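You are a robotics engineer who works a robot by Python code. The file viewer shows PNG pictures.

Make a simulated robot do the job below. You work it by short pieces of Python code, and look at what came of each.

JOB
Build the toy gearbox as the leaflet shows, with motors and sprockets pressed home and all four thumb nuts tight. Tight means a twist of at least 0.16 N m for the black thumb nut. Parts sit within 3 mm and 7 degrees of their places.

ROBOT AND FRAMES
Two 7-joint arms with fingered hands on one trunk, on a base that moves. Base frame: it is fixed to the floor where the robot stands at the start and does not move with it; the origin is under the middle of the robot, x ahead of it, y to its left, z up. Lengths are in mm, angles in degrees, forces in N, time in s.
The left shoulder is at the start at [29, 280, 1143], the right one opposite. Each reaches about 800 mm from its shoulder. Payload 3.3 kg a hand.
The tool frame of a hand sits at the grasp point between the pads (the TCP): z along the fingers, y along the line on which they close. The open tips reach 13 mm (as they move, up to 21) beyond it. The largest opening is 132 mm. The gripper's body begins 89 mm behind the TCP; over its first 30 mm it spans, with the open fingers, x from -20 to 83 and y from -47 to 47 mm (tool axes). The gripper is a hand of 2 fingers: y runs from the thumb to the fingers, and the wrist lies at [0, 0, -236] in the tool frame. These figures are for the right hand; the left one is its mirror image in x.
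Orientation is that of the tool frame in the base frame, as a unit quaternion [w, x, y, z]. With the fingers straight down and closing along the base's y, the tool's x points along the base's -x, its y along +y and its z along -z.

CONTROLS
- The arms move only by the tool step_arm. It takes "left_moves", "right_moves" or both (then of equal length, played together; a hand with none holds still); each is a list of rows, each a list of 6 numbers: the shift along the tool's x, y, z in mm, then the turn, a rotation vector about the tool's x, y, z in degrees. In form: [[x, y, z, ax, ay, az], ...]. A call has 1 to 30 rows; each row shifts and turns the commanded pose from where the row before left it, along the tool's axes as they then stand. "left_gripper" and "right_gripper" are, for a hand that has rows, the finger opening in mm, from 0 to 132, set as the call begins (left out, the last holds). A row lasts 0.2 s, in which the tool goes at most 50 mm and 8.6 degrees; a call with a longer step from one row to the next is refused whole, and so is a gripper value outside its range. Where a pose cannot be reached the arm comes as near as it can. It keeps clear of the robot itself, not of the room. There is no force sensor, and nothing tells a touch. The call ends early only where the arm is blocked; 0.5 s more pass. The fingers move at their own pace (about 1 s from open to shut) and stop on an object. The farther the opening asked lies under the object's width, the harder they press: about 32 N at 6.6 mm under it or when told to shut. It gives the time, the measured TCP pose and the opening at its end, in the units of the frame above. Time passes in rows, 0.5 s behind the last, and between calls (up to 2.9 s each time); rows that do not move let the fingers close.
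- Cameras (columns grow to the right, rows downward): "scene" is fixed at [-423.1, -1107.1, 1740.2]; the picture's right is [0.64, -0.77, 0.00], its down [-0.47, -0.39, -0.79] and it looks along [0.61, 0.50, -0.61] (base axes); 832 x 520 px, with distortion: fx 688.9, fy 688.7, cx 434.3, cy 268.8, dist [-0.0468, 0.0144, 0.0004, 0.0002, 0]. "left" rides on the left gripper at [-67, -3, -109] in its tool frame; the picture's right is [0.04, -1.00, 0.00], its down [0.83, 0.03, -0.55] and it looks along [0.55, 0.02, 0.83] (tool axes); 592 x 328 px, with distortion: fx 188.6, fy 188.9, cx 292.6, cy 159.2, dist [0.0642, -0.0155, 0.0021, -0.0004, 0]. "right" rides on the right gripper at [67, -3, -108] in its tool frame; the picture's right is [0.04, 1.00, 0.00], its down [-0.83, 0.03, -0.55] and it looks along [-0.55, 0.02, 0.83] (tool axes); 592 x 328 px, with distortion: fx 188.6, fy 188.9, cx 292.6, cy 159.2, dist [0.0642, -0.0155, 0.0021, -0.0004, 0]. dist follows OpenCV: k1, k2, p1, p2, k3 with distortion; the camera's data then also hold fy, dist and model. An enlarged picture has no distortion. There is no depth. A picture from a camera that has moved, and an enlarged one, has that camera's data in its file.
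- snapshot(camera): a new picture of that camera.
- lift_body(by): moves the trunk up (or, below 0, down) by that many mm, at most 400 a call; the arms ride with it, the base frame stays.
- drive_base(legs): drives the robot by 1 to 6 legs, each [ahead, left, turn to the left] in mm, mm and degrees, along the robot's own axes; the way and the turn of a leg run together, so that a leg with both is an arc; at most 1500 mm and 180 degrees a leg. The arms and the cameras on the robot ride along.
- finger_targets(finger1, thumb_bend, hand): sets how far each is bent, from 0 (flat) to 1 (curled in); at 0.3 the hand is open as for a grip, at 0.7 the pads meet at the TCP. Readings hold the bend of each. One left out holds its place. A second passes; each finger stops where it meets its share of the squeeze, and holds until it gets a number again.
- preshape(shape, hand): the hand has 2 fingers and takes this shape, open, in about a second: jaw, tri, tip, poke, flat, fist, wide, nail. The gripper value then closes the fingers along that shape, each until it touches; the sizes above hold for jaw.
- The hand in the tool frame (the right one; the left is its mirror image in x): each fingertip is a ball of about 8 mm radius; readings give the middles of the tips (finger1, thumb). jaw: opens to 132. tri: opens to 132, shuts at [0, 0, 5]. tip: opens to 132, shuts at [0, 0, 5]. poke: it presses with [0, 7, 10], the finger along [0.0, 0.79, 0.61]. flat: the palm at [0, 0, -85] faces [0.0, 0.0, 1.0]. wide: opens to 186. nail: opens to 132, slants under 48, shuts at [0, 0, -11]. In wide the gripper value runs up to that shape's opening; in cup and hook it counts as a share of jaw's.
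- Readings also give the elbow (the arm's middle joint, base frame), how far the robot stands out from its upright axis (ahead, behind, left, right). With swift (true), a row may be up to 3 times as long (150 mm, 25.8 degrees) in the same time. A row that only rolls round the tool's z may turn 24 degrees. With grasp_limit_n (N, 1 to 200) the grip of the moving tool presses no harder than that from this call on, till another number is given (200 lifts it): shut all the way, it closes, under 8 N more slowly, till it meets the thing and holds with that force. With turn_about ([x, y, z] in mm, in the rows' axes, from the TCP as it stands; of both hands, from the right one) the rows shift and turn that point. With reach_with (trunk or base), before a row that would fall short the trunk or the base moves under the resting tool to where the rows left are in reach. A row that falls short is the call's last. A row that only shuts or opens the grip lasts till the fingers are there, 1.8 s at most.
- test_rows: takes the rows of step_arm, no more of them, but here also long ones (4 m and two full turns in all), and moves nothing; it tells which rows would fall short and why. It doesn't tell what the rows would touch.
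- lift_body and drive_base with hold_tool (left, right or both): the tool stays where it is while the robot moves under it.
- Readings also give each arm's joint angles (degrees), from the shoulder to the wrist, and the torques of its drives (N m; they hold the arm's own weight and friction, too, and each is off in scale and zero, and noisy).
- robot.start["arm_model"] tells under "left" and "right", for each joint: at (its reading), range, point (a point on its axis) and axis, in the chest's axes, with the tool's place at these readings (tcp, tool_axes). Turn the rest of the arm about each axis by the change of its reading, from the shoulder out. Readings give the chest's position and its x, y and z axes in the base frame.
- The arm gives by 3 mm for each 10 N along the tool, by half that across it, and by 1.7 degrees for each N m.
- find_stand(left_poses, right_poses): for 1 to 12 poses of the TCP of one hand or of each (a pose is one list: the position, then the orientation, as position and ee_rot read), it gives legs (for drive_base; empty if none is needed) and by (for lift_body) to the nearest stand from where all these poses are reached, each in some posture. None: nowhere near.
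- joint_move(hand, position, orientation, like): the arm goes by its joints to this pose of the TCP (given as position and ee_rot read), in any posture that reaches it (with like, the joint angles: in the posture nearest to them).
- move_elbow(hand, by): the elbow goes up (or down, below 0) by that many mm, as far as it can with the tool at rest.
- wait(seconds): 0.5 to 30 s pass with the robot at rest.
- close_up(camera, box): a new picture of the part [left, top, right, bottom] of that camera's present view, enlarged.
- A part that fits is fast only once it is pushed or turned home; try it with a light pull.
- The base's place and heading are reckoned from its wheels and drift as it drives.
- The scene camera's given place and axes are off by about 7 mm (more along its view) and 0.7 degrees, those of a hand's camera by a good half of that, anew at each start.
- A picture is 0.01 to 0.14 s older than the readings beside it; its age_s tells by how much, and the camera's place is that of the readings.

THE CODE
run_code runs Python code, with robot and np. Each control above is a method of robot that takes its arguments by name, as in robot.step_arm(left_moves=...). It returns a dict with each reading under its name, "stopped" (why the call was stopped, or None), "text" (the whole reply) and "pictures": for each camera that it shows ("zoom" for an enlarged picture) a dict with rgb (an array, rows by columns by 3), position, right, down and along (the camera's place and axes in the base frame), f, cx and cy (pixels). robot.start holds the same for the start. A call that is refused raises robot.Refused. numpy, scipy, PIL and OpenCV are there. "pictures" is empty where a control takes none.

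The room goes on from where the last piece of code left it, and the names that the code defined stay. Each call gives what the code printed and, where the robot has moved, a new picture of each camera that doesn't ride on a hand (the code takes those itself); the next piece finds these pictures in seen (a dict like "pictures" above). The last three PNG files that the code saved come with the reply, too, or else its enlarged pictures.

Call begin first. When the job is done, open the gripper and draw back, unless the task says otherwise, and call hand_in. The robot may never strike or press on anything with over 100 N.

Request:
begin()

```text
The code runs in /workdir/runs/start0.
clock: 0.0
left_position: [403.6, 69.0, 1101.2]
left_ee_rot: [-0.001, 0.0, 1.0, 0.0]
left_grip_width: 131.9
left_shape: jaw
left_bend: [0.3, 0.3]
left_fingertips: [[-0.4, 75.0, 4.9], [-0.6, -75.5, 5.3]]
left_joint angles: [144.9, -13.7, -127.3, 59.6, -81.0, 67.9, -119.7]
left_joint torques: [10.37, 5.37, 0.48, -4.12, -0.1, 0.0, 0.12]
left_elbow: [212.7, 189.3, 1351.8]
right_position: [300.5, -279.4, 1020.7]
right_ee_rot: [0.0, 0.0, 1.0, 0.001]
right_grip_width: 132.0
right_shape: jaw
right_bend: [0.3, 0.3]
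right_fingertips: [[-0.1, 74.2, 5.1], [-0.5, -74.0, 4.4]]
right_joint angles: [141.9, 43.0, -106.7, 127.0, -83.6, 38.9, 80.9]
right_joint torques: [9.12, -2.47, 4.26, -2.8, -0.01, -0.03, -0.07]
right_elbow: [185.7, -457.5, 1314.0]
trunk travel left (down, up): [-425.0, 336.0]
robot x, y, heading: [-1.7, 0.4, -0.5]
stands out: [495.0, 280.0, 341.0, 528.0]
chest position: [13.3, -1.7, 1142.3]
chest axes: [[0.999, 0.0001, -0.0454], [0.0, 1.0, 0.0015], [0.0454, -0.0015, 0.999]]
at 0 s; pictures: scene
```

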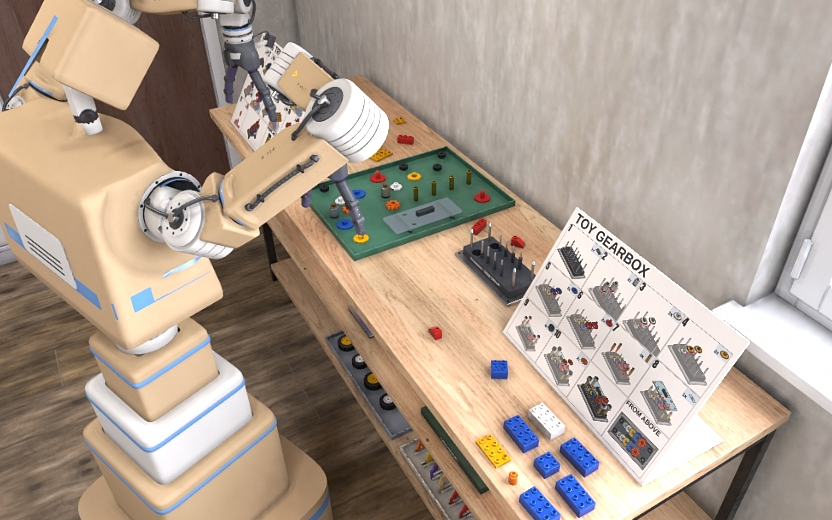

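```python
from PIL import Image
import cv2, json
print(robot.start.keys())
print(robot.start['arm_model'])
def save(p,name): Image.fromarray(p['rgb']).save(name)
r=robot.close_up(camera='scene',box=[490,195,760,495]); save(r['pictures']['zoom'],'a.png'); print(r['pictures']['zoom']['rgb'].shape)
r=robot.close_up(camera='scene',box=[300,130,540,270]); save(r['pictures']['zoom'],'b.png')
r=robot.close_up(camera='scene',box=[440,210,560,310]); save(r['pictures']['zoom'],'c.png')
print({k:v for k,v in r['pictures']['zoom'].items() if k!='rgb'})
```

```text
dict_keys(['stopped', 'text', 'clock', 'left_position', 'left_ee_rot', 'left_grip_width', 'left_shape', 'left_bend', 'left_fingertips', 'left_joint angles', 'left_joint torques', 'left_elbow', 'right_position', 'right_ee_rot', 'right_grip_width', 'right_shape', 'right_bend', 'right_fingertips', 'right_joint angles', 'right_joint torques', 'right_elbow', 'trunk travel left (down, up)', 'robot x, y, heading', 'stands out', 'chest position', 'chest axes', 'pictures', 'arm_model'])
{'left': {'at': [144.91, -13.7, -127.32, 59.62, -81.0, 67.88, -119.7], 'range': [[-66.0, 170.0], [-23.0, 147.0], [-147.0, 147.0], [2.0, 144.0], [-84.0, 84.0], [-115.0, 115.0], [-172.0, 172.0]], 'point': [[16.1, 215.8, 0.5], [16.1, 281.9, 0.4], [64.6, 261.3, 70.1], [189.0, 191.4, 218.4], [319.2, 41.0, 239.4], [377.3, 73.4, 215.5], [380.0, 73.4, 160.6]], 'axis': [[-0.0001, -1.0, 0.0015], [-0.8202, 0.0009, 0.5721], [-0.5558, 0.2356, -0.7972], [0.7344, 0.5885, -0.3381], [-0.2825, -0.1879, -0.9407], [-0.4947, 0.8687, -0.025], [-0.0477, 0.0015, 0.9989]], 'slides': [False, False, False, False, False, False, False], 'tcp': [388.6, 73.1, -20.6], 'tool_axes': [[-0.9989, 0.0002, -0.0477], [0.0002, 1.0, -0.0015], [0.0477, -0.0015, -0.9989]]}, 'right': {'at': [141.86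, 42.99, -106.7, 127.01, -83.59, 38.94, 80.9], 'range': [[-66.0, 170.0], [-23.0, 147.0], [-147.0, 147.0], [2.0, 144.0], [-84.0, 84.0], [-115.0, 115.0], [-172.0, 172.0]], 'point': [[16.1, -212.5, 1.1], [16.0, -278.5, 1.2], [55.3, -338.0, 51.7], [164.8, -457.0, 179.1], [231.4, -268.4, 182.3], [277.9, -275.6, 129.4], [280.5, -275.8, 74.5]], 'axis': [[-0.0001, -1.0, 0.0015], [0.7886, -0.001, -0.6149], [0.4497, -0.6811, 0.5778], [-0.6348, 0.2113, 0.7432], [0.7373, -0.1218, 0.6645], [0.1587, 0.9873, 0.0049], [0.0473, -0.0026, -0.9989]], 'slides': [False, False, False, False, False, False, False], 'tcp': [289.0, -276.3, -106.7], 'tool_axes': [[-0.9989, 0.0006, -0.0473], [0.0007, 1.0, -0.0026], [0.0473, -0.0026, -0.9989]]}}
(518, 832, 3)
{'position': array([ -423.1, -1107.1,  1740.2]), 'right': array([ 0.6357, -0.7719,  0.    ]), 'down': array([-0.4747, -0.3909, -0.7885]), 'along': array([ 0.6087,  0.5013, -0.615 ]), 'f': 3565.5, 'cx': 75.3, 'cy': 304.9, 'age_s': 0.047}
at 0 s; pictures: a.png, b.png, c.png
```

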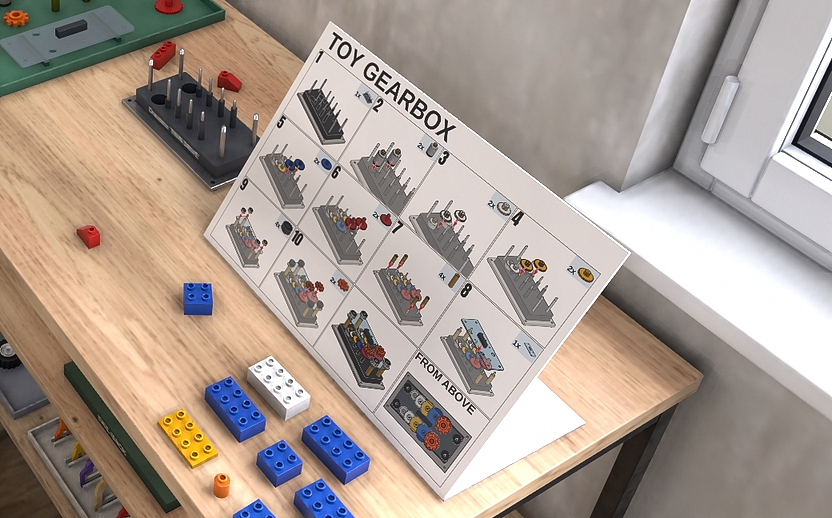

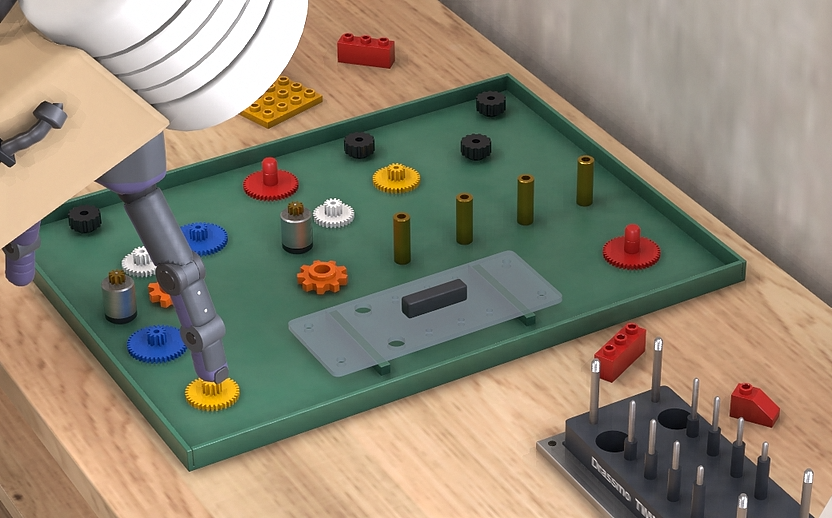

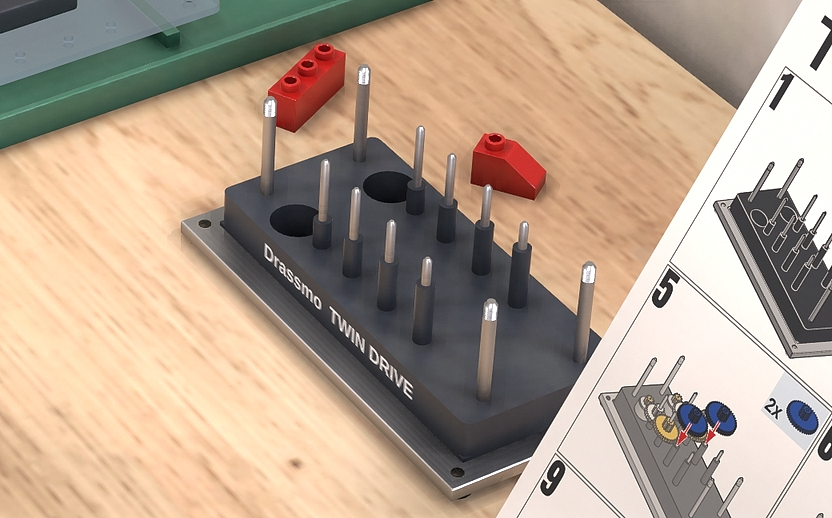

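```python
def cu(cam,box,name=None):
    r=robot.close_up(camera=cam,box=[int(b) for b in box]); p=r['pictures']['zoom']
    if name: save(p,name)
    return p
cu('scene',[540,225,680,312],'a.png')
cu('scene',[615,275,755,390],'b.png')
cu('scene',[500,265,640,352],'c.png')
```

```text
at 0 s; pictures: a.png, b.png, c.png
```

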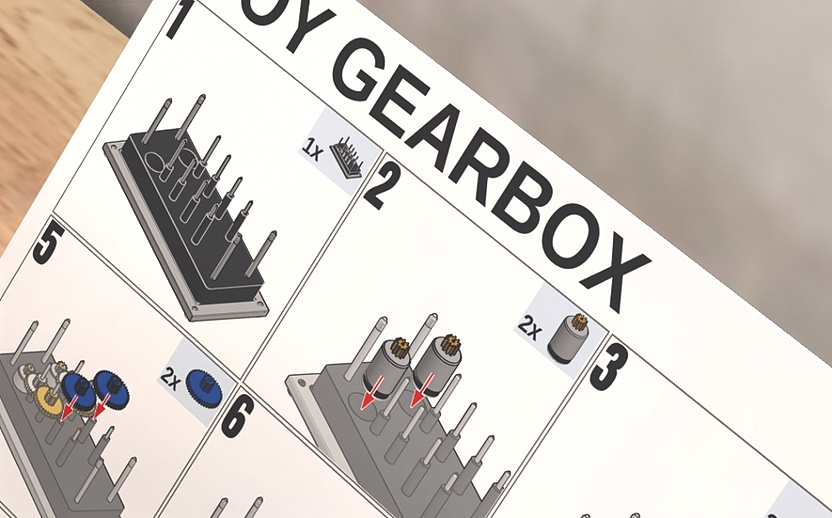

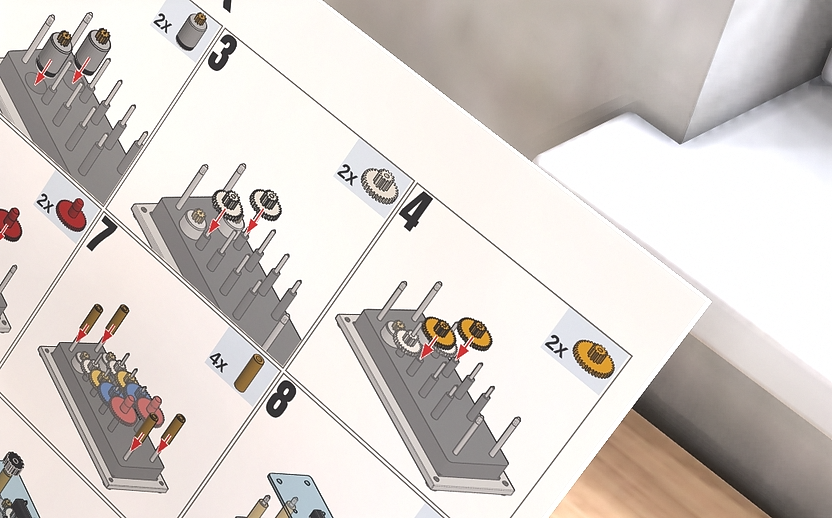

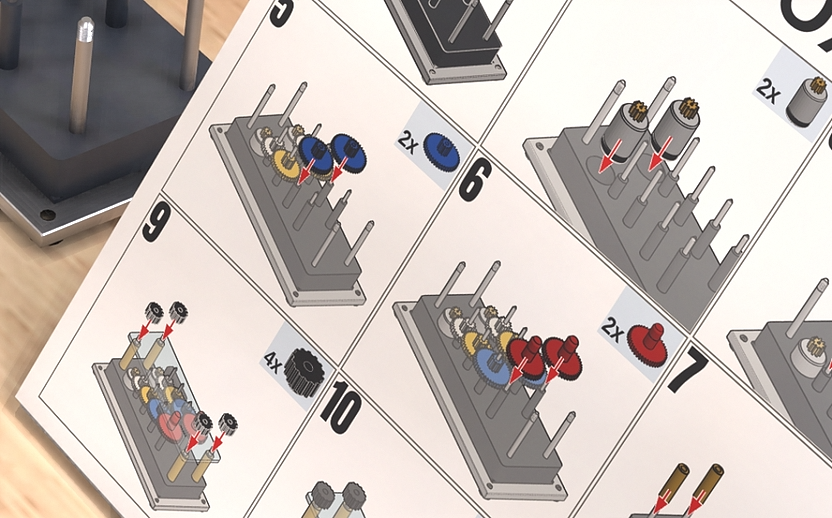

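```python
cu('scene',[500,305,640,400],'a.png')
cu('scene',[570,325,710,430],'b.png')
cu('scene',[560,370,700,485],'c.png')
```

```text
at 0 s; pictures: a.png, b.png, c.png
```

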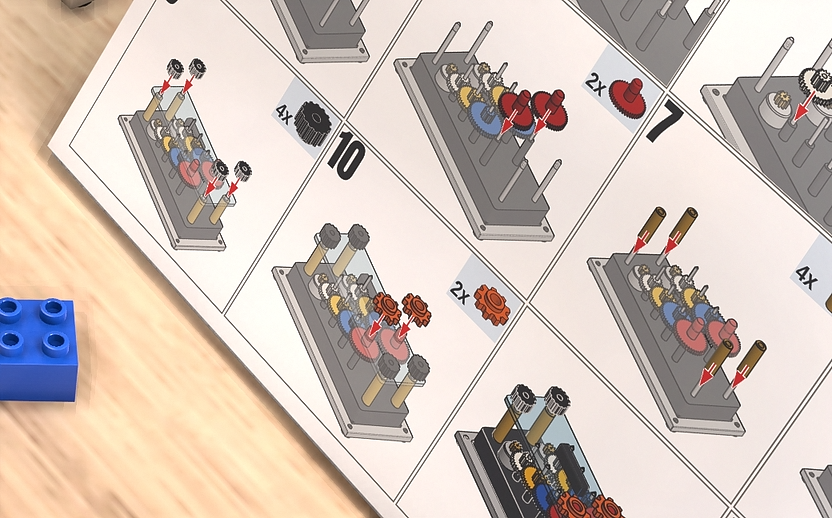

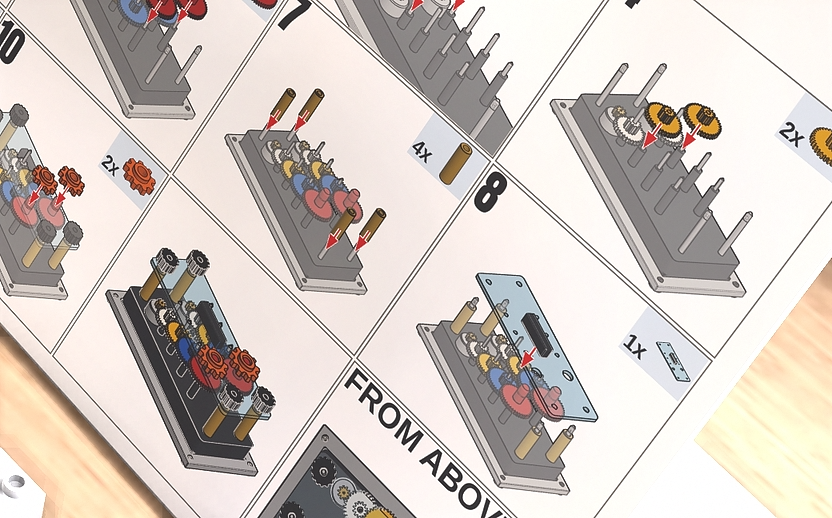

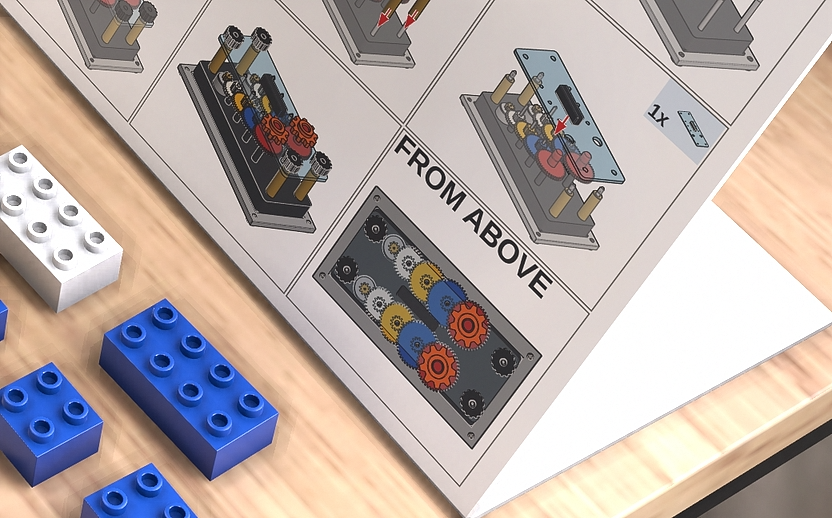

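```python
def snap(cam,name=None):
    r=robot.snapshot(camera=cam); p=r['pictures'][cam]
    if name: save(p,name)
    return p
pl=snap('left','a.png'); pr=snap('right','b.png')
for p in (pl,pr,robot.start['pictures']['scene']): print({k:v for k,v in p.items() if k!='rgb'})
cu('scene',[590,395,680,480],'c.png')
import time
```

```text
{'position': array([ 470.6,   65.3, 1212.6]), 'right': array([-0.0411, -0.9992, -0.0017]), 'down': array([-0.8318,  0.0333,  0.5542]), 'along': array([-0.5536,  0.0242, -0.8325]), 'f': 188.6, 'cx': 292.6, 'cy': 159.2, 'fy': 188.9, 'dist': array([ 0.0642, -0.0155,  0.0021, -0.0004,  0.    ]), 'model': 'radial', 'age_s': 0.017}
{'position': array([ 235. , -281.5, 1127.8]), 'right': array([-4.080e-02,  9.992e-01, -1.000e-04]), 'down': array([0.8343, 0.0341, 0.5503]), 'along': array([ 0.5498,  0.0224, -0.835 ]), 'f': 188.6, 'cx': 292.6, 'cy': 159.2, 'fy': 188.9, 'dist': array([ 0.0642, -0.0155,  0.0021, -0.0004,  0.    ]), 'model': 'radial', 'age_s': 0.016}
{'position': array([ -423.1, -1107.1,  1740.2]), 'right': array([ 0.6357, -0.7719,  0.    ]), 'down': array([-0.4747, -0.3909, -0.7885]), 'along': array([ 0.6087,  0.5013, -0.615 ]), 'f': 688.9, 'cx': 434.3, 'cy': 268.8, 'fy': 688.7, 'dist': array([-0.0468,  0.0144,  0.0004,  0.0002,  0.    ]), 'model': 'radial', 'age_s': 0.047}
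at 0 s; pictures: a.png, b.png, c.png
```

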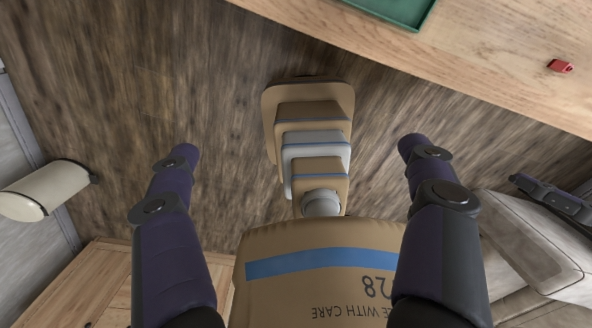

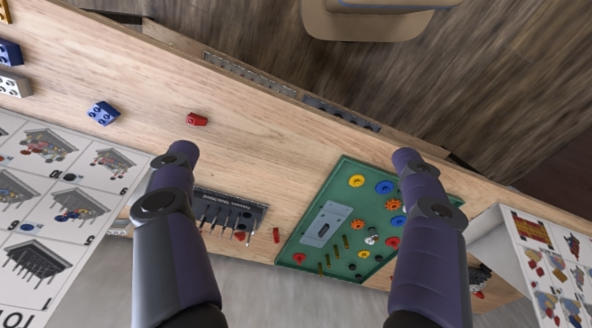

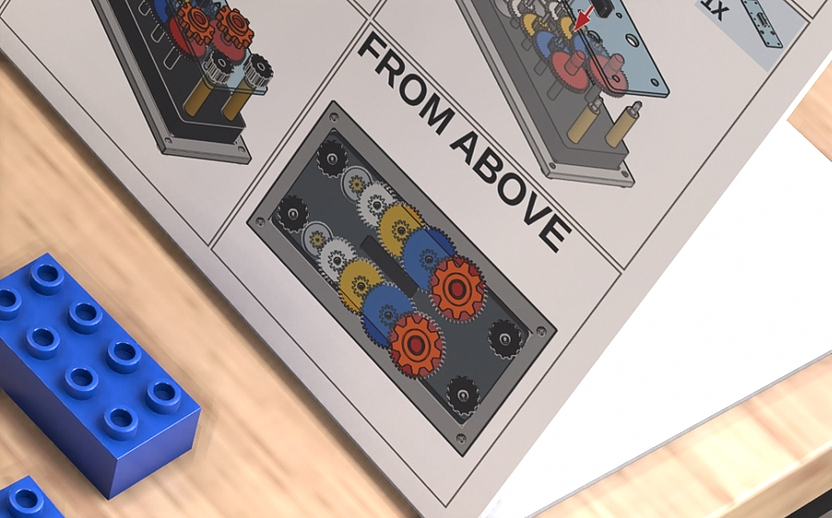

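```python
lib = r'''
import numpy as np, cv2, time
from PIL import Image
from scipy.spatial.transform import Rotation as Rot
np.set_printoptions(precision=2,suppress=True,linewidth=160)
def save(p,name): Image.fromarray(p['rgb'] if isinstance(p,dict) else p).save(name)
def camR(p): 
    M=np.array([p['right'],p['down'],p['along']],float).T
    u,s,vt=np.linalg.svd(M); return u@vt
def camK(p): return np.array([[p['f'],0,p['cx']],[0,p.get('fy',p['f']),p['cy']],[0,0,1.]])
def camD(p): return np.array(p['dist'],float) if p.get('dist') is not None else np.zeros(5)
def ray(p,uv):
    n=cv2.undistortPointsIter(np.array([[uv]],float),camK(p),camD(p),None,None,(3,50,1e-9))[0,0]
    d=camR(p)@np.array([n[0],n[1],1.]); return np.array(p['position'],float),d/np.linalg.norm(d)
def onz(p,uv,z):
    o,d=ray(p,uv); return o+d*(z-o[2])/d[2]
def proj(p,X):
    X=np.atleast_2d(np.array(X,float)); c=(X-np.array(p['position']))@camR(p)
    uv,_=cv2.projectPoints(c,np.zeros(3),np.zeros(3),camK(p),camD(p)); return uv[:,0]
def tri(obs):
    A=np.zeros((3,3));b=np.zeros(3);rs=[]
    for p,uv in obs:
        o,d=ray(p,uv);M=np.eye(3)-np.outer(d,d);A+=M;b+=M@o;rs.append((o,M))
    X=np.linalg.solve(A,b); return X,np.array([np.linalg.norm(M@(X-o)) for o,M in rs])
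def q2R(q): return Rot.from_quat([q[1],q[2],q[3],q[0]]).as_matrix()
def R2q(R):
    q=Rot.from_matrix(R).as_quat(); return [float(q[3]),float(q[0]),float(q[1]),float(q[2])]
'''
open('lib.py','w').write(lib); exec(lib)
ps=robot.start['pictures']['scene']
for n,a,b in [('red slope',(435,332),(197,119)),('blue2x2',(499,367),(103,112)),('yellow gear',(361,239),(357,181)),('red gear',(482,197),(299,258)),('tray corner',(355,260),(342,155)),('tray far',(515,206),(275,264)),('redbrick',(479,226),(276,235))]:
    print(n,tri([(ps,a),(pr,b)]))
```

```text
red slope (array([ 375.16, -456.45,  777.97]), array([5.1, 5.1]))
blue2x2 (array([ 370.77, -616.24,  782.79]), array([2.69, 2.69]))
yellow gear (array([ 504.39, -121.81,  789.13]), array([5.95, 5.95]))
red gear (array([ 827.37, -237.14,  792.18]), array([0.42, 0.42]))
tray corner (array([ 440.41, -165.4 ,  783.34]), array([5.73, 5.73]))
tray far (array([ 866.09, -315.  ,  784.54]), array([6.55, 6.55]))
redbrick (array([ 717.01, -309.34,  790.98]), array([0.32, 0.32]))
at 0 s; pictures: none, as the robot has not moved
```

```python
lib2=r'''
def ortho(p,x0,x1,y0,y1,z,s=1.0,grid=None):
    # picture: up = +x, left = +y
    xs=np.arange(x1,x0,-1/s); ys=np.arange(y1,y0,-1/s)
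    Y,X=np.meshgrid(ys,xs); P=np.stack([X,Y,np.full_like(X,z)],-1).reshape(-1,3)
    c=(P-np.array(p['position']))@camR(p)
    xn=c[:,0]/c[:,2]; yn=c[:,1]/c[:,2]; r2=xn*xn+yn*yn; k1,k2,p1,p2,k3=camD(p)
    f=1+k1*r2+k2*r2*r2
    u=(xn*f+2*p1*xn*yn+p2*(r2+2*xn*xn))*p['f']+p['cx']; v=(yn*f+p1*(r2+2*yn*yn)+2*p2*xn*yn)*p.get('fy',p['f'])+p['cy']
    u[(c[:,2]<=0)|(r2>4)]=-99
    im=cv2.remap(p['rgb'],u.reshape(X.shape).astype('f4'),v.reshape(X.shape).astype('f4'),cv2.INTER_CUBIC)
    if grid:
        for x in np.arange(np.ceil(x0/grid)*grid,x1,grid):
            r=int((x1-x)*s); cv2.line(im,(0,r),(im.shape[1],r),(255,255,0),1); cv2.putText(im,str(int(x)),(2,r-2),0,0.4,(255,0,255),1)
        for y in np.arange(np.ceil(y0/grid)*grid,y1,grid):
            c_=int((y1-y)*s); cv2.line(im,(c_,0),(c_,im.shape[0]),(255,255,0),1); cv2.putText(im,str(int(y)),(c_+2,12),0,0.4,(255,0,255),1)
    return im
'''
open('lib.py','a').write(lib2); exec(lib2)
save(ortho(ps,0,1200,-1100,600,775,0.7,100),'a.png')
save(ortho(pr,0,1200,-1100,600,775,0.7,100),'b.png')
```

```text
at 0 s; pictures: a.png, b.png
```

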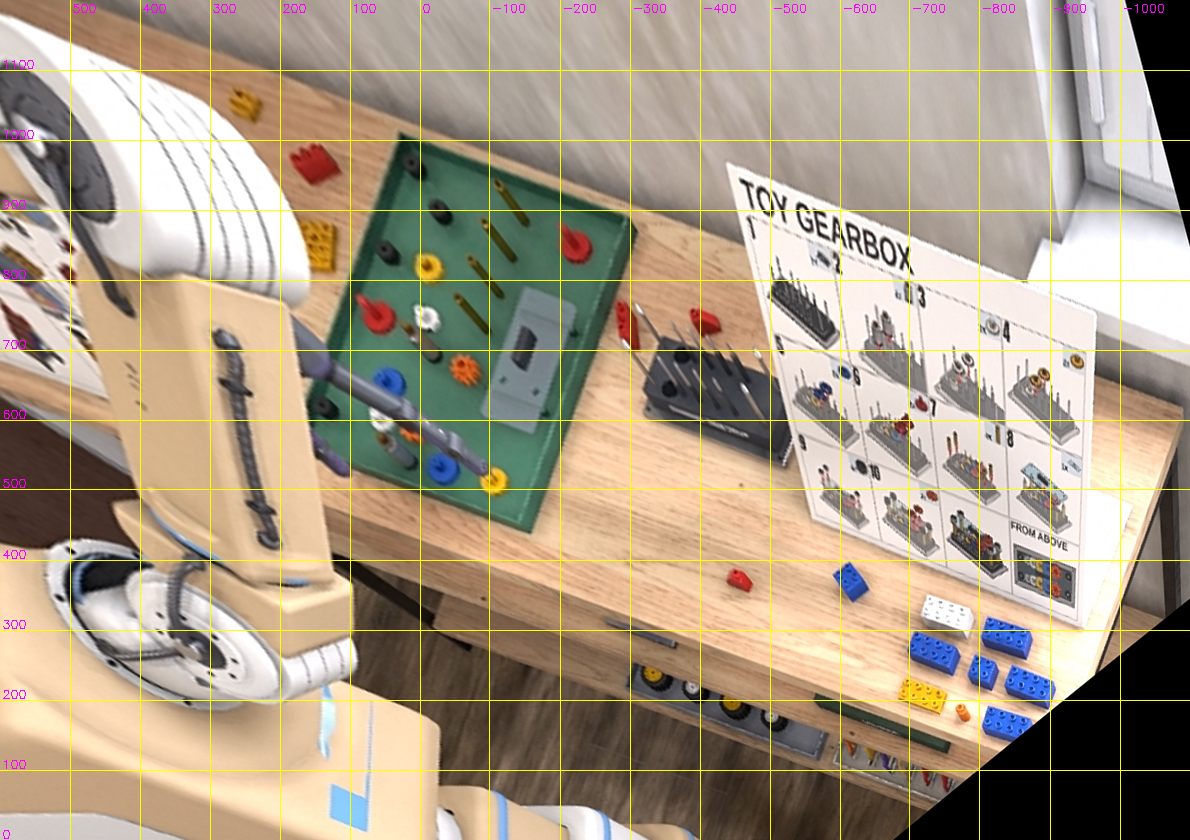

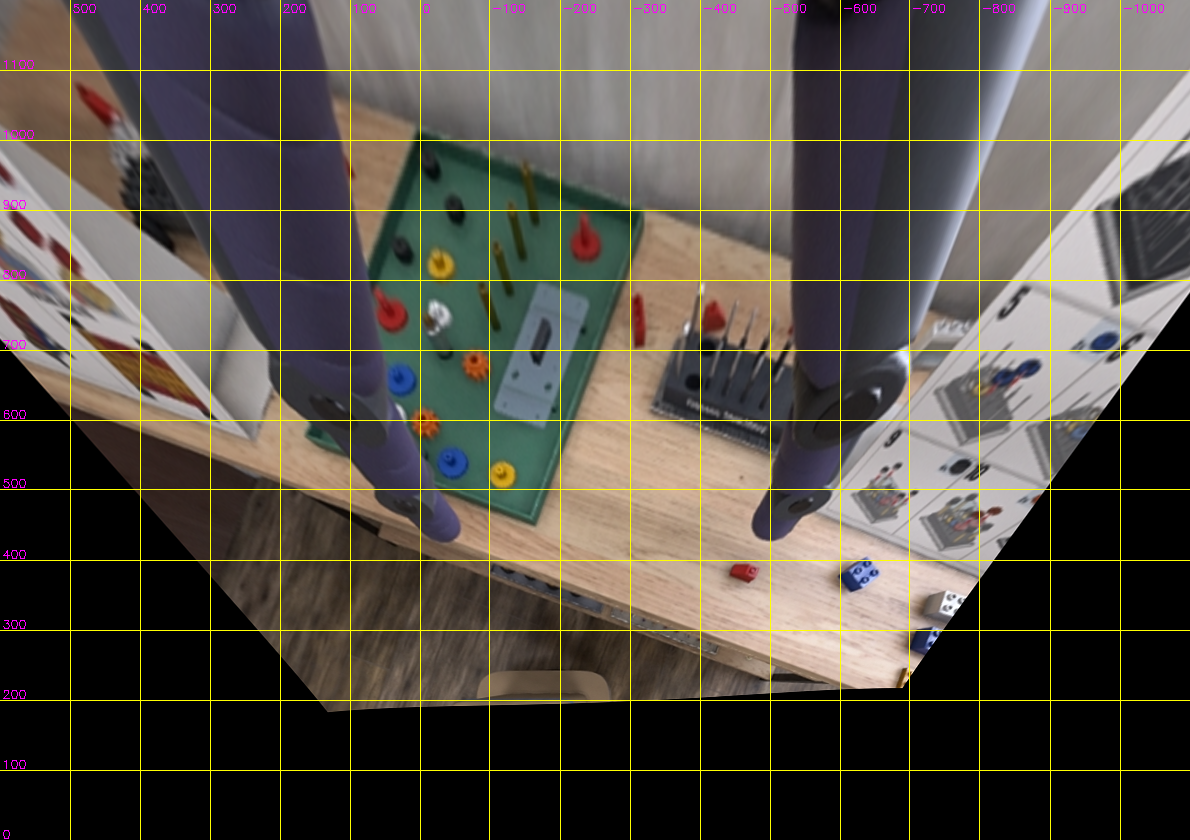

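```python
lib3=r'''
def Rdown(yaw):
    # fingers down; yaw 0: tool x = -base x, tool y = +base y
    return Rot.from_euler('z',yaw,degrees=True).as_matrix()@np.diag([-1.,1,-1])
'''
open('lib.py','a').write(lib3); exec(lib3)
for n,uv in [('leaf BL',(503,333)),('leaf BR',(641,484)),('edge1',(270,237)),('edge2',(440,430)),('back1',(790,412)),('back2',(358,76))]:
    print(n,onz(ps,uv,775))
print('base front', onz(pr,(370,42),200),onz(pr,(370,42),300), onz(pl,(310,78),200), onz(pl,(310,78),300))
def P(x,y,z,yaw): return [x,y,z]+R2q(Rdown(yaw))
for hand in ('left','right'):
  for yaw in (-19,71,-109,161):
    for nm,pts in (('all',[(960,0,790),(510,-110,790),(620,130,790),(600,-480,820),(650,-340,820)]),('gb',[(600,-480,820),(650,-340,820),(600,-480,920)])):
        try:
            r=robot.find_stand(**{hand+'_poses':[P(*p,yaw) for p in pts]}); print(hand,yaw,nm,r['text'][:300].replace('\n',' | '))
        except Exception as e: print(e)
```

```text
leaf BL [ 457.03 -563.49  775.  ]
leaf BR [ 305.23 -945.3   775.  ]
edge1 [375.55  67.68 775.  ]
edge2 [ 183.3  -620.63  775.  ]
back1 [  616.58 -1088.33   775.  ]
back2 [1225.1   604.09  775.  ]
base front [257.56  37.27 200.  ] [255.13   2.91 300.  ] [278.3  -11.78 200.  ] [297.29  -4.17 300.  ]
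left -19 all legs: [[225.0, 0.0, 0.0], [0.0, 0.0, -90.0]] | by: 100.0
left -19 gb legs: [[150.0, -225.0, 0.0], [0.0, 0.0, -60.0]] | by: 0.0
left 71 all legs: [[225.0, 0.0, 0.0], [0.0, 0.0, -90.0]] | by: 100.0
left 71 gb legs: [[150.0, -225.0, 0.0], [0.0, 0.0, -60.0]] | by: 0.0
left -109 all legs: [[225.0, 0.0, 0.0], [0.0, 0.0, -90.0]] | by: 100.0
left -109 gb legs: [[150.0, -225.0, 0.0], [0.0, 0.0, -60.0]] | by: 0.0
left 161 all legs: [[225.0, 0.0, 0.0], [0.0, 0.0, -90.0]] | by: 100.0
left 161 gb legs: [[150.0, -225.0, 0.0], [0.0, 0.0, -60.0]] | by: 0.0
right -19 all legs: [[225.0, 75.0, 0.0], [0.0, 0.0, 60.0]] | by: 100.0
right -19 gb legs: [[225.0, 0.0, 0.0]] | by: 0.0
right 71 all legs: [[225.0, 75.0, 0.0], [0.0, 0.0, 60.0]] | by: 100.0
right 71 gb legs: [[225.0, 0.0, 0.0]] | by: 0.0
right -109 all legs: [[225.0, 75.0, 0.0], [0.0, 0.0, 60.0]] | by: 100.0
right -109 gb legs: [[225.0, 0.0, 0.0]] | by: 0.0
right 161 all legs: [[225.0, 75.0, 0.0], [0.0, 0.0, 60.0]] | by: 100.0
right 161 gb legs: [[225.0, 0.0, 0.0]] | by: 0.0
at 0 s; pictures: scene
```

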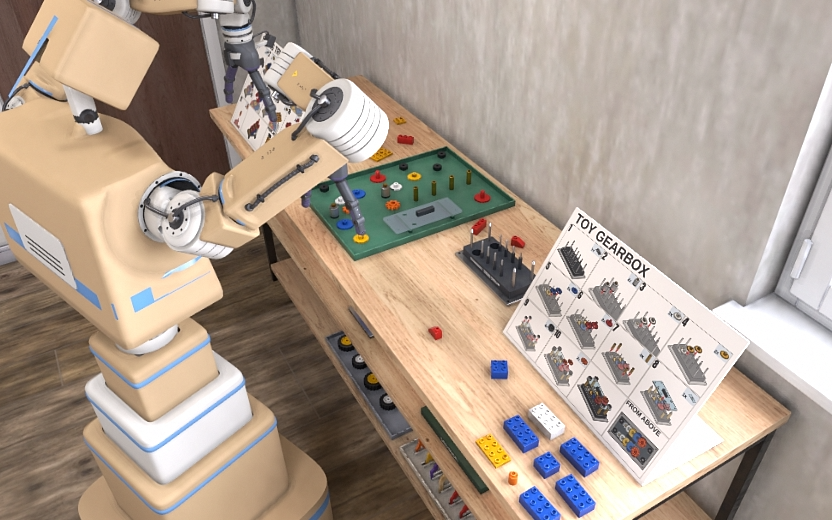

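```python
a=cu('scene',[60,230,520,520],'a.png')
b=cu('right',[180,0,480,166],'b.png')
c=cu('left',[200,20,440,220],'c.png')
zs,zr,zl=a,b,c
```

```text
at 0 s; pictures: a.png, b.png, c.png
```

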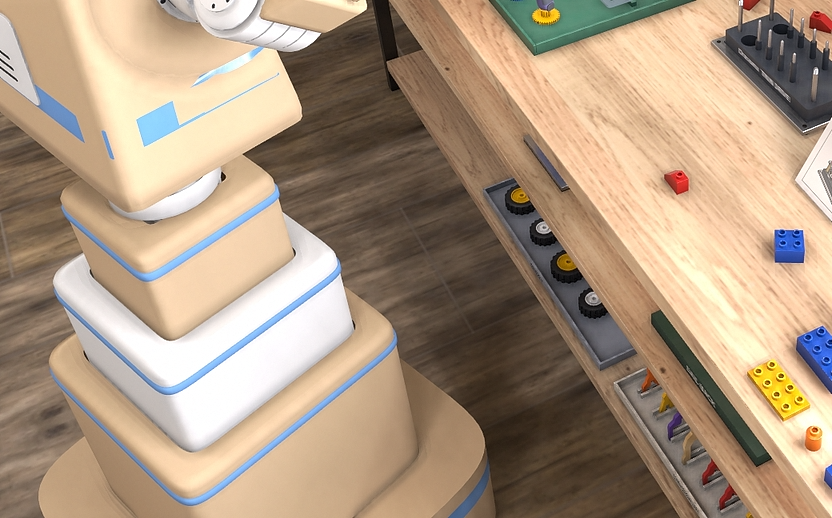

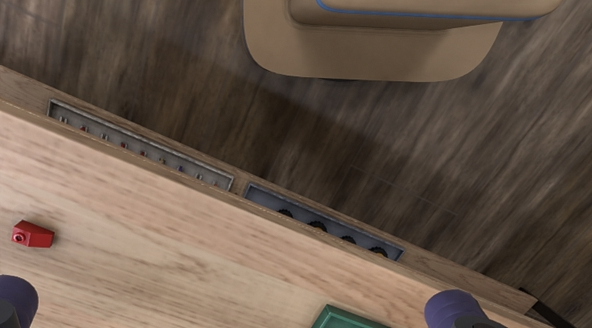

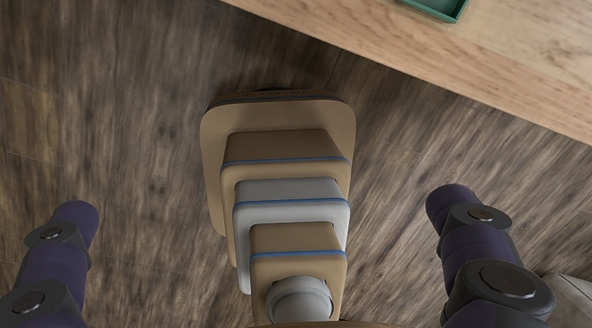

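```python
N=np.array([np.cos(np.radians(-19.8)),np.sin(np.radians(-19.8)),0]); T=np.array([-N[1],N[0],0])
for n,a,b in [('shelf tray corner',(483,188),(403,250)),('corner2',(602,369),(249,183)),('corner3',(614,382),(233,175)),('leg',(388,62),(520,288))]:
    X,e=tri([(zs,a),(zr,b)]); print(n,X,e,X@N)
lib4=r'''
from scipy.optimize import least_squares
AM=robot.start['arm_model']
def fk(hand,q):
    m=AM[hand]; R=np.eye(3); t=np.zeros(3); pts=[]
    for i in range(7):
        a=np.array(m['axis'][i]); p=np.array(m['point'][i])
        pts.append(R@p+t)
        Ri=Rot.from_rotvec(a/np.linalg.norm(a)*np.radians(q[i]-m['at'][i])).as_matrix()
        t=R@(p-Ri@p)+t; R=R@Ri
    return R@np.array(m['tcp'])+t, R@np.array(m['tool_axes']).T, np.array(pts)
def ik(hand,p,R,q0=None,margin=3):
    m=AM[hand]; rg=np.array(m['range']); lo=rg[:,0]+margin; hi=rg[:,1]-margin
    q0=np.clip(np.array(m['at'] if q0 is None else q0,float),lo+.01,hi-.01)
    def f(q):
        pp,RR,_=fk(hand,q); return np.r_[pp-p,200*Rot.from_matrix(RR@R.T).as_rotvec(),0.002*(q-q0)]
    s=least_squares(f,q0,bounds=(lo,hi),max_nfev=60); return s.x,np.linalg.norm(s.fun[:6])
'''
open('lib.py','a').write(lib4); exec(lib4)
for h in ('left','right'):
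    p,R,pts=fk(h,AM[h]['at']); print(np.linalg.norm(np.diff(pts,axis=0),axis=1))
    p,R,pts=fk(h,[90,0,0,2,0,0,0]); print(p,pts)
```

```text
shelf tray corner [635.43 221.19 162.75] [9.31 9.31] 522.942608815517
corner2 [ 489.09 -207.18  118.17] [6.36 6.36] 530.352124628081
corner3 [ 467.65 -250.97  140.39] [4.08 4.08] 525.0128656219601
leg [633.18 432.45 354.45] [20.28 20.28] 449.2570603697777
[ 66.1   87.38 205.8  200.03  70.69  54.97]
[813.02 281.8   20.74] [[ 16.1  215.8    0.5 ]
 [ 16.1  281.9    0.41]
 [103.48 281.89   0.78]
 [307.22 281.84  29.81]
 [506.18 281.8    9.13]
 [576.82 281.8   11.82]
 [631.75 281.76  13.82]]
[ 66.    87.38 205.87 200.04  70.8   54.96]
[ 813.13 -278.4    21.73] [[  16.1  -212.5     1.1 ]
 [  16.04 -278.5     1.27]
 [ 103.41 -278.5     1.57]
 [ 307.22 -278.51   30.62]
 [ 506.2  -278.52    9.98]
 [ 576.94 -278.53   12.68]
 [ 631.86 -278.47   14.79]]
at 0 s; pictures: none, as the robot has not moved
```

```python
def TD(lat,dep,z=0): return T*lat+N*dep+np.array([0,0,z])
pts={'nutF':(960,0),'nut2':(895,-40),'nut3':(835,35),'nutN':(615,130),'redF':(850,-230),'slF':(880,-160),'sl1':(730,-100),'yelN':(515,-112),'motN':(545,10),'cover':(690,-160),'red2':(750,50),'gbL':(690,-370),'gbR':(580,-520),'gbR2':(630,-510)}
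for k,v in pts.items(): print(k,round(np.r_[v,0]@T),round(np.r_[v,0]@N),end='; ')
print()
Rc=np.array(robot.start['chest axes']).T
def reach(hand,stand,cz,p,yaw):
    lat,dep,h=stand
    Rz=Rot.from_euler('z',h-19.8,degrees=True).as_matrix(); o=TD(lat,dep)+Rz@np.array([15,0,cz]); RR=Rz@Rc
    best=None
    for q0 in ([60,40,-90,60,0,60,0],[100,30,-100,80,-60,50,-60],[30,30,-60,80,60,60,60]):
        q,e=ik(hand,RR.T@(p-o),RR.T@Rdown(yaw),q0)
        if best is None or e<best[1]: best=(q,e)
        if e<1: break
    return best
t0=time.time()
for stand in [(-100,170,-45),(-50,175,-60),(0,200,-75),(100,230,-90)]:
  for cz in (1050,1143,1240):
    print(stand,cz,{k:round(reach('left',stand,cz,np.r_[v,790 if k[0]!='g' else 830],70)[1]) for k,v in pts.items()})
print(time.time()-t0)
```

```text
nutF 325 903; nut2 266 856; nut3 316 774; nutN 331 535; redF 72 878; slF 148 882; sl1 153 721; yelN 69 522; motN 194 509; cover 83 703; red2 301 689; gbL -114 775; gbR -293 722; gbR2 -266 766; 
(-100, 170, -45) 1050 {'nutF': 6, 'nut2': 0, 'nut3': 0, 'nutN': 0, 'redF': 0, 'slF': 0, 'sl1': 0, 'yelN': 70, 'motN': 48, 'cover': 49, 'red2': 0, 'gbL': 0, 'gbR': 0, 'gbR2': 0}
(-100, 170, -45) 1143 {'nutF': 20, 'nut2': 0, 'nut3': 0, 'nutN': 0, 'redF': 0, 'slF': 0, 'sl1': 0, 'yelN': 48, 'motN': 27, 'cover': 0, 'red2': 0, 'gbL': 0, 'gbR': 0, 'gbR2': 0}
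(-100, 170, -45) 1240 {'nutF': 30, 'nut2': 0, 'nut3': 0, 'nutN': 0, 'redF': 0, 'slF': 0, 'sl1': 0, 'yelN': 0, 'motN': 0, 'cover': 0, 'red2': 0, 'gbL': 0, 'gbR': 0, 'gbR2': 1}
(-50, 175, -60) 1050 {'nutF': 0, 'nut2': 0, 'nut3': 0, 'nutN': 0, 'redF': 0, 'slF': 0, 'sl1': 0, 'yelN': 98, 'motN': 58, 'cover': 0, 'red2': 0, 'gbL': 0, 'gbR': 0, 'gbR2': 0}
(-50, 175, -60) 1143 {'nutF': 0, 'nut2': 0, 'nut3': 0, 'nutN': 0, 'redF': 0, 'slF': 0, 'sl1': 0, 'yelN': 70, 'motN': 36, 'cover': 0, 'red2': 0, 'gbL': 0, 'gbR': 0, 'gbR2': 0}
(-50, 175, -60) 1240 {'nutF': 10, 'nut2': 0, 'nut3': 0, 'nutN': 0, 'redF': 0, 'slF': 0, 'sl1': 0, 'yelN': 9, 'motN': 0, 'cover': 0, 'red2': 0, 'gbL': 0, 'gbR': 0, 'gbR2': 0}
(0, 200, -75) 1050 {'nutF': 0, 'nut2': 0, 'nut3': 0, 'nutN': 52, 'redF': 0, 'slF': 0, 'sl1': 0, 'yelN': 122, 'motN': 68, 'cover': 9, 'red2': 0, 'gbL': 0, 'gbR': 0, 'gbR2': 0}
(0, 200, -75) 1143 {'nutF': 0, 'nut2': 0, 'nut3': 0, 'nutN': 17, 'redF': 0, 'slF': 0, 'sl1': 0, 'yelN': 90, 'motN': 37, 'cover': 0, 'red2': 0, 'gbL': 0, 'gbR': 0, 'gbR2': 0}
(0, 200, -75) 1240 {'nutF': 0, 'nut2': 0, 'nut3': 0, 'nutN': 0, 'redF': 0, 'slF': 0, 'sl1': 0, 'yelN': 21, 'motN': 0, 'cover': 0, 'red2': 0, 'gbL': 0, 'gbR': 0, 'gbR2': 0}
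(100, 230, -90) 1050 {'nutF': 0, 'nut2': 0, 'nut3': 11, 'nutN': 69, 'redF': 0, 'slF': 0, 'sl1': 10, 'yelN': 145, 'motN': 99, 'cover': 31, 'red2': 32, 'gbL': 0, 'gbR': 0, 'gbR2': 0}
(100, 230, -90) 1143 {'nutF': 0, 'nut2': 0, 'nut3': 1, 'nutN': 35, 'redF': 0, 'slF': 0, 'sl1': 0, 'yelN': 107, 'motN': 58, 'cover': 12, 'red2': 5, 'gbL': 0, 'gbR': 0, 'gbR2': 0}
(100, 230, -90) 1240 {'nutF': 0, 'nut2': 0, 'nut3': 0, 'nutN': 0, 'redF': 0, 'slF': 0, 'sl1': 0, 'yelN': 27, 'motN': 0, 'cover': 0, 'red2': 0, 'gbL': 0, 'gbR': 0, 'gbR2': 0}
53.394450426101685
at 0 s; pictures: none, as the robot has not moved
```

```python
for z in (150,200,250,300):
    print(z)
    print(' R',[onz(zr,uv,z)[:2].round().tolist() for uv in [(244,20),(250,52),(275,73),(370,81),(450,80),(485,62),(502,25)]])
    print(' L',[onz(zl,uv,z)[:2].round().tolist() for uv in [(200,140),(201,120),(215,105),(275,100),(335,100),(352,112),(357,130)]])
    print(' S',[onz(zs,uv,z)[:2].round().tolist() for uv in [(410,365),(460,405),(482,432),(485,455),(470,480),(430,515),(40,490)]])
for z in (100,125,150,175): print(z,[round(onz(zs,uv,z)@N) for uv in [(388,62),(450,175),(560,340),(660,505)]],[round(onz(zr,uv,z)@N) for uv in [(0,66),(240,170),(520,288)]])
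```

```text
150
 R [[165.0, -247.0], [218.0, -231.0], [253.0, -174.0], [259.0, 34.0], [250.0, 207.0], [215.0, 270.0], [152.0, 278.0]]
 L [[128.0, 260.0], [194.0, 248.0], [240.0, 197.0], [247.0, 5.0], [239.0, -186.0], [200.0, -245.0], [140.0, -269.0]]
 S [[273.0, 24.0], [271.0, -97.0], [259.0, -160.0], [233.0, -193.0], [189.0, -208.0], [113.0, -205.0], [-226.0, 271.0]]
200
 R [[169.0, -249.0], [219.0, -233.0], [252.0, -179.0], [258.0, 18.0], [250.0, 182.0], [216.0, 241.0], [156.0, 250.0]]
 L [[144.0, 251.0], [207.0, 240.0], [250.0, 191.0], [257.0, 7.0], [250.0, -174.0], [213.0, -230.0], [156.0, -254.0]]
 S [[251.0, -11.0], [249.0, -128.0], [237.0, -190.0], [212.0, -222.0], [170.0, -236.0], [96.0, -234.0], [-233.0, 227.0]]
250
 R [[172.0, -250.0], [220.0, -236.0], [251.0, -185.0], [257.0, 2.0], [249.0, 157.0], [217.0, 213.0], [160.0, 221.0]]
 L [[160.0, 242.0], [220.0, 231.0], [261.0, 185.0], [268.0, 10.0], [261.0, -162.0], [225.0, -216.0], [172.0, -238.0]]
 S [[229.0, -47.0], [227.0, -160.0], [216.0, -219.0], [192.0, -251.0], [151.0, -264.0], [79.0, -262.0], [-239.0, 184.0]]
300
 R [[176.0, -252.0], [221.0, -238.0], [250.0, -190.0], [256.0, -14.0], [248.0, 132.0], [218.0, 185.0], [165.0, 192.0]]
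 L [[176.0, 233.0], [233.0, 222.0], [272.0, 178.0], [279.0, 13.0], [272.0, -151.0], [238.0, -201.0], [187.0, -222.0]]
 S [[207.0, -82.0], [206.0, -192.0], [194.0, -249.0], [171.0, -280.0], [131.0, -292.0], [62.0, -290.0], [-245.0, 141.0]]
100 [517, 494, 497, 486] [517, 520, 515]
125 [509, 486, 489, 478] [512, 515, 510]
150 [500, 478, 481, 471] [507, 510, 506]
175 [492, 470, 473, 463] [502, 505, 501]
at 0 s; pictures: none, as the robot has not moved
```

```python
save(ortho(pl,-2200,800,-2000,2000,0,0.25,250),'a.png')
cu('left',[400,130,592,328],'b.png')
for z in (0,400,600): print(z,[onz(pl,uv,z).round() for uv in [(480,190),(490,300),(560,200)]])
```

```text
0 [array([ -697., -1425.,     0.]), array([-2716., -2476.,     0.]), array([ -825., -2111.,     0.])]
400 [array([-312., -933.,  400.]), array([-1665., -1638.,   400.]), array([ -398., -1393.,   400.])]
600 [array([-119., -688.,  600.]), array([-1139., -1219.,   600.]), array([ -184., -1034.,   600.])]
at 0 s; pictures: a.png, b.png
```

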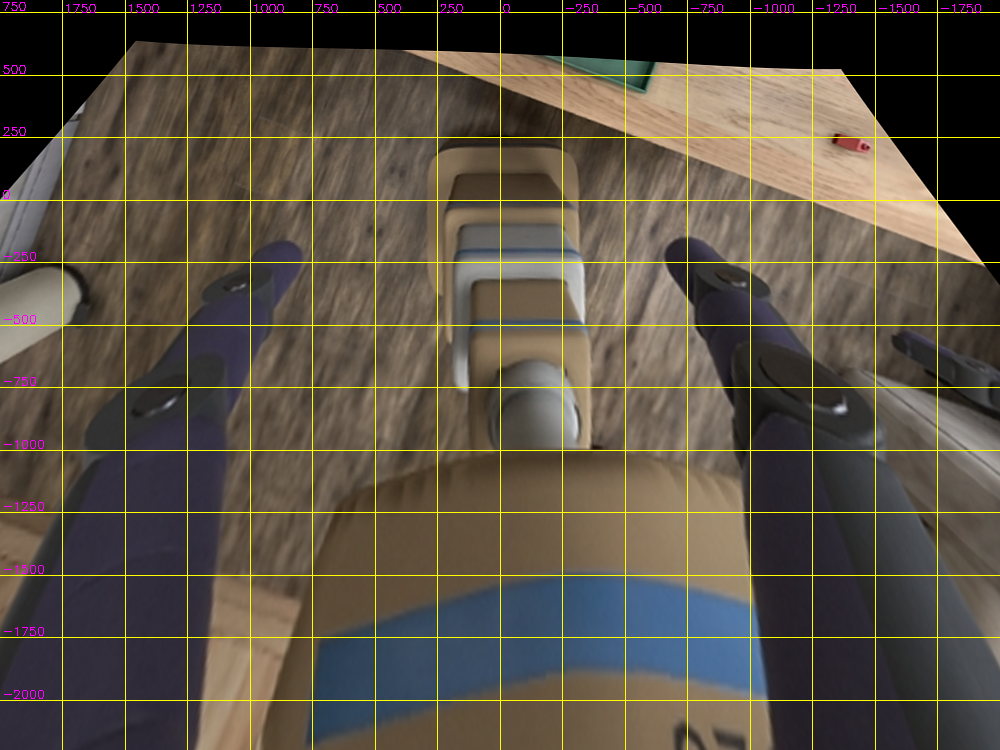

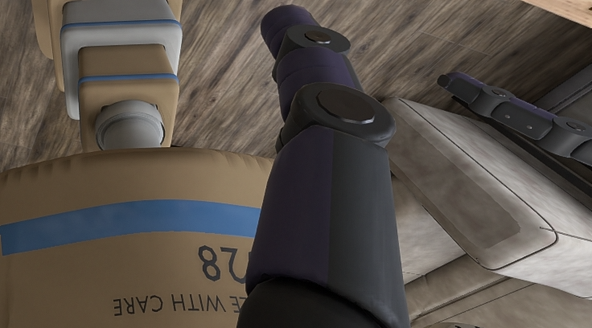

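```python
r=robot.lift_body(by=80)
r=robot.drive_base(legs=[[0,0,-79.5],[126,100,0]]); print(r['text'])
snap('left','a.png'); snap('right','b.png')
```

```text
clock: 6.9
left_position: [265.1, -491.2, 1182.8]
left_ee_rot: [0.0, 0.639, 0.769, 0.0]
left_grip_width: 131.9
left_shape: jaw
left_bend: [0.3, 0.3]
left_fingertips: [[-0.4, 75.0, 4.9], [-0.6, -75.5, 5.3]]
left_joint angles: [150.5, -11.3, -137.6, 71.9, -46.8, 72.4, -93.3]
left_joint torques: [10.53, 5.6, 0.45, -4.55, -0.18, -0.09, 0.14]
left_elbow: [356.7, -250.7, 1455.2]
right_position: [-96.8, -453.1, 1099.3]
right_ee_rot: [-0.001, 0.639, 0.769, 0.001]
right_grip_width: 132.0
right_shape: jaw
right_bend: [0.3, 0.3]
right_fingertips: [[-0.1, 74.2, 5.1], [-0.5, -74.0, 4.4]]
right_joint angles: [140.2, 42.4, -107.5, 125.6, -83.6, 38.6, 79.8]
right_joint torques: [9.72, -1.74, 4.6, -2.44, 0.01, 0.05, -0.03]
right_elbow: [-292.4, -366.3, 1392.0]
trunk travel left (down, up): [-505.0, 256.0]
robot x, y, heading: [123.6, -105.1, -79.6]
stands out: [495.0, 294.0, 340.0, 526.0]
chest position: [122.4, -113.9, 1223.4]
chest axes: [[0.1825, -0.983, -0.0225], [0.9832, 0.1825, 0.0011], [0.003, -0.0223, 0.9997]]
at 7 s; pictures: scene, a.png, b.png
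```

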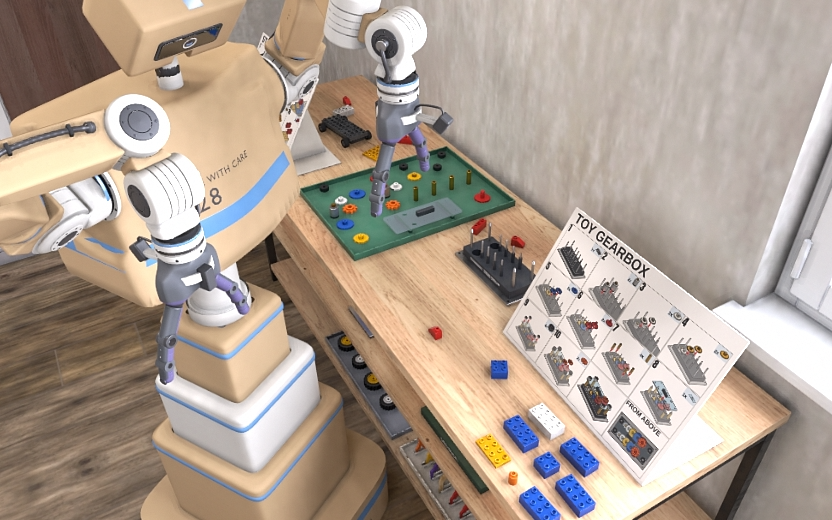

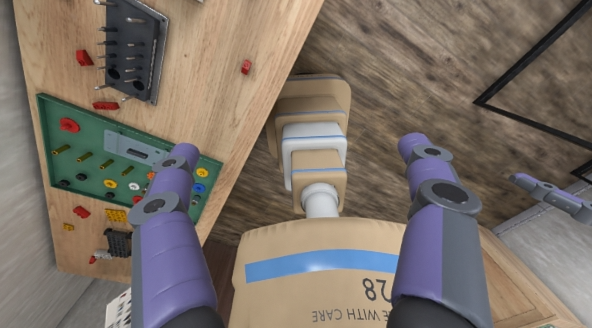

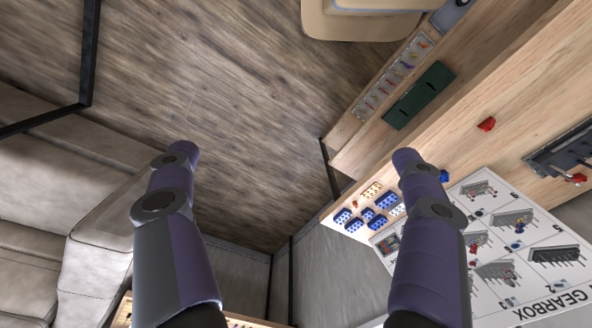

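```python
lib5=r'''
N=np.array([np.cos(np.radians(-19.8)),np.sin(np.radians(-19.8)),0]); T=np.array([-N[1],N[0],0]); Z=np.array([0,0,1.])
def TD(lat,dep,z=0): return T*lat+N*dep+np.array([0,0,z])
def toTD(X): X=np.asarray(X,float); return np.stack([X@T,X@N,X[...,2]],-1)
S={}
def upd(r):
    for k,v in r.items():
        if k not in('pictures','text'): S[k]=v
    if r.get('stopped'): print('STOPPED:',r['stopped'])
    return r
def pose(h='left'): return np.array(S[h+'_position'],float),q2R(S[h+'_ee_rot'])
def snap(cam,name=None):
    r=robot.snapshot(camera=cam); p=r['pictures'][cam]
    if name: save(p,name)
    return p
def cu(cam,box,name=None):
    r=robot.close_up(camera=cam,box=[int(round(b)) for b in box]); p=r['pictures']['zoom']
    if name: save(p,name)
    return p
CMD={}
def sync(h='left'): CMD[h]=pose(h)
def rows_to(h,way,v=30,w=7):
    p,R=CMD[h]; rows=[]
    for p1,R1 in way:
        p1=np.array(p1,float); R1=R if R1 is None else R1
        rv=Rot.from_matrix(R.T@R1).as_rotvec()
        n=int(max(1,np.ceil(np.linalg.norm(p1-p)/v-1e-6),np.ceil(np.degrees(np.linalg.norm(rv))/w-1e-6)))
        dp=(p1-p)/n; dR=Rot.from_rotvec(rv/n).as_matrix()
        for i in range(n):
            rows.append((list(map(float,np.r_[R.T@dp,np.degrees(rv/n)])),p+dp,R@dR)); p=p+dp; R=R@dR
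    return rows
def path(way,h='left',v=30,w=7,grip=None,test=False,hold=0,**kw):
    rows=rows_to(h,way,v,w)
    rows+= [([0.]*6,rows[-1][1],rows[-1][2])]*hold
    if test: return robot.test_rows(**{h+'_moves':[r[0] for r in rows_to(h,way,200,40)]})['text']
    for i in range(0,len(rows),30):
        ch=rows[i:i+30]; a={h+'_moves':[c[0] for c in ch]}
        if grip is not None: a[h+'_gripper']=float(grip)
        r=upd(robot.step_arm(**a,**kw)); CMD[h]=(ch[-1][1],ch[-1][2]); S['last']=r
        if r['stopped']: sync(h); raise RuntimeError('stopped: '+str(r['stopped']))
    return r
def go(p,R=None,**kw): return path([(p,R)],**kw)
def rel(d,h='left',**kw): return go(CMD[h][0]+np.array(d,float),h=h,**kw)
def err(h='left'):
    p,R=pose(h); return np.r_[p-CMD[h][0],np.degrees(Rot.from_matrix(R@CMD[h][1].T).as_rotvec())]
def st(h='left'):
    p,R=pose(h); print(h,'p',p,'TD',toTD(p),'yaw %.1f'%np.degrees(np.arctan2(-R[1,0],-R[0,0])),'err',err(h),'w',S[h+'_grip_width'],'q',S[h+'_joint angles'],'chz',S['chest position'][2],'t',S['clock'])
'''
open('lib.py','a').write(lib5); exec(lib5)
upd(r); sync('left'); sync('right')
print(robot.snapshot(camera='left').keys())
a=np.array([457.03,-563.49,775]); b=np.array([305.23,-945.3,775]); u=(b-a)/np.linalg.norm(b-a)
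for uv,c in (((577,207),a),((750,341),b)):
    o,d=ray(ps,uv); X=o+d*((c-o)@u)/(d@u); print(toTD(c),toTD(X))
print(go(TD(-170,720,1080),Rdown(-109.8),test=True))
```

```text
dict_keys(['stopped', 'text', 'taken', 'pictures'])
[-375.36  620.89  775.  ] [-380.23  769.09 1033.28]
[-786.02  607.39  775.  ] [-791.07  760.9  1026.7 ]
left hand would fall short: row 2 (row 2: joint 3, 7 at its end (1 is at the shoulder); short by 11.0 mm and 1.0 degrees; another posture of the arm reaches the last pose; with reach_with the robot looks for a place from which the rows are in reach)
left fingertips at the last pose, as now bent (base frame): [[690.0, -427.0, 1075.0], [550.0, -376.0, 1075.0]]
at 7 s; pictures: scene
```

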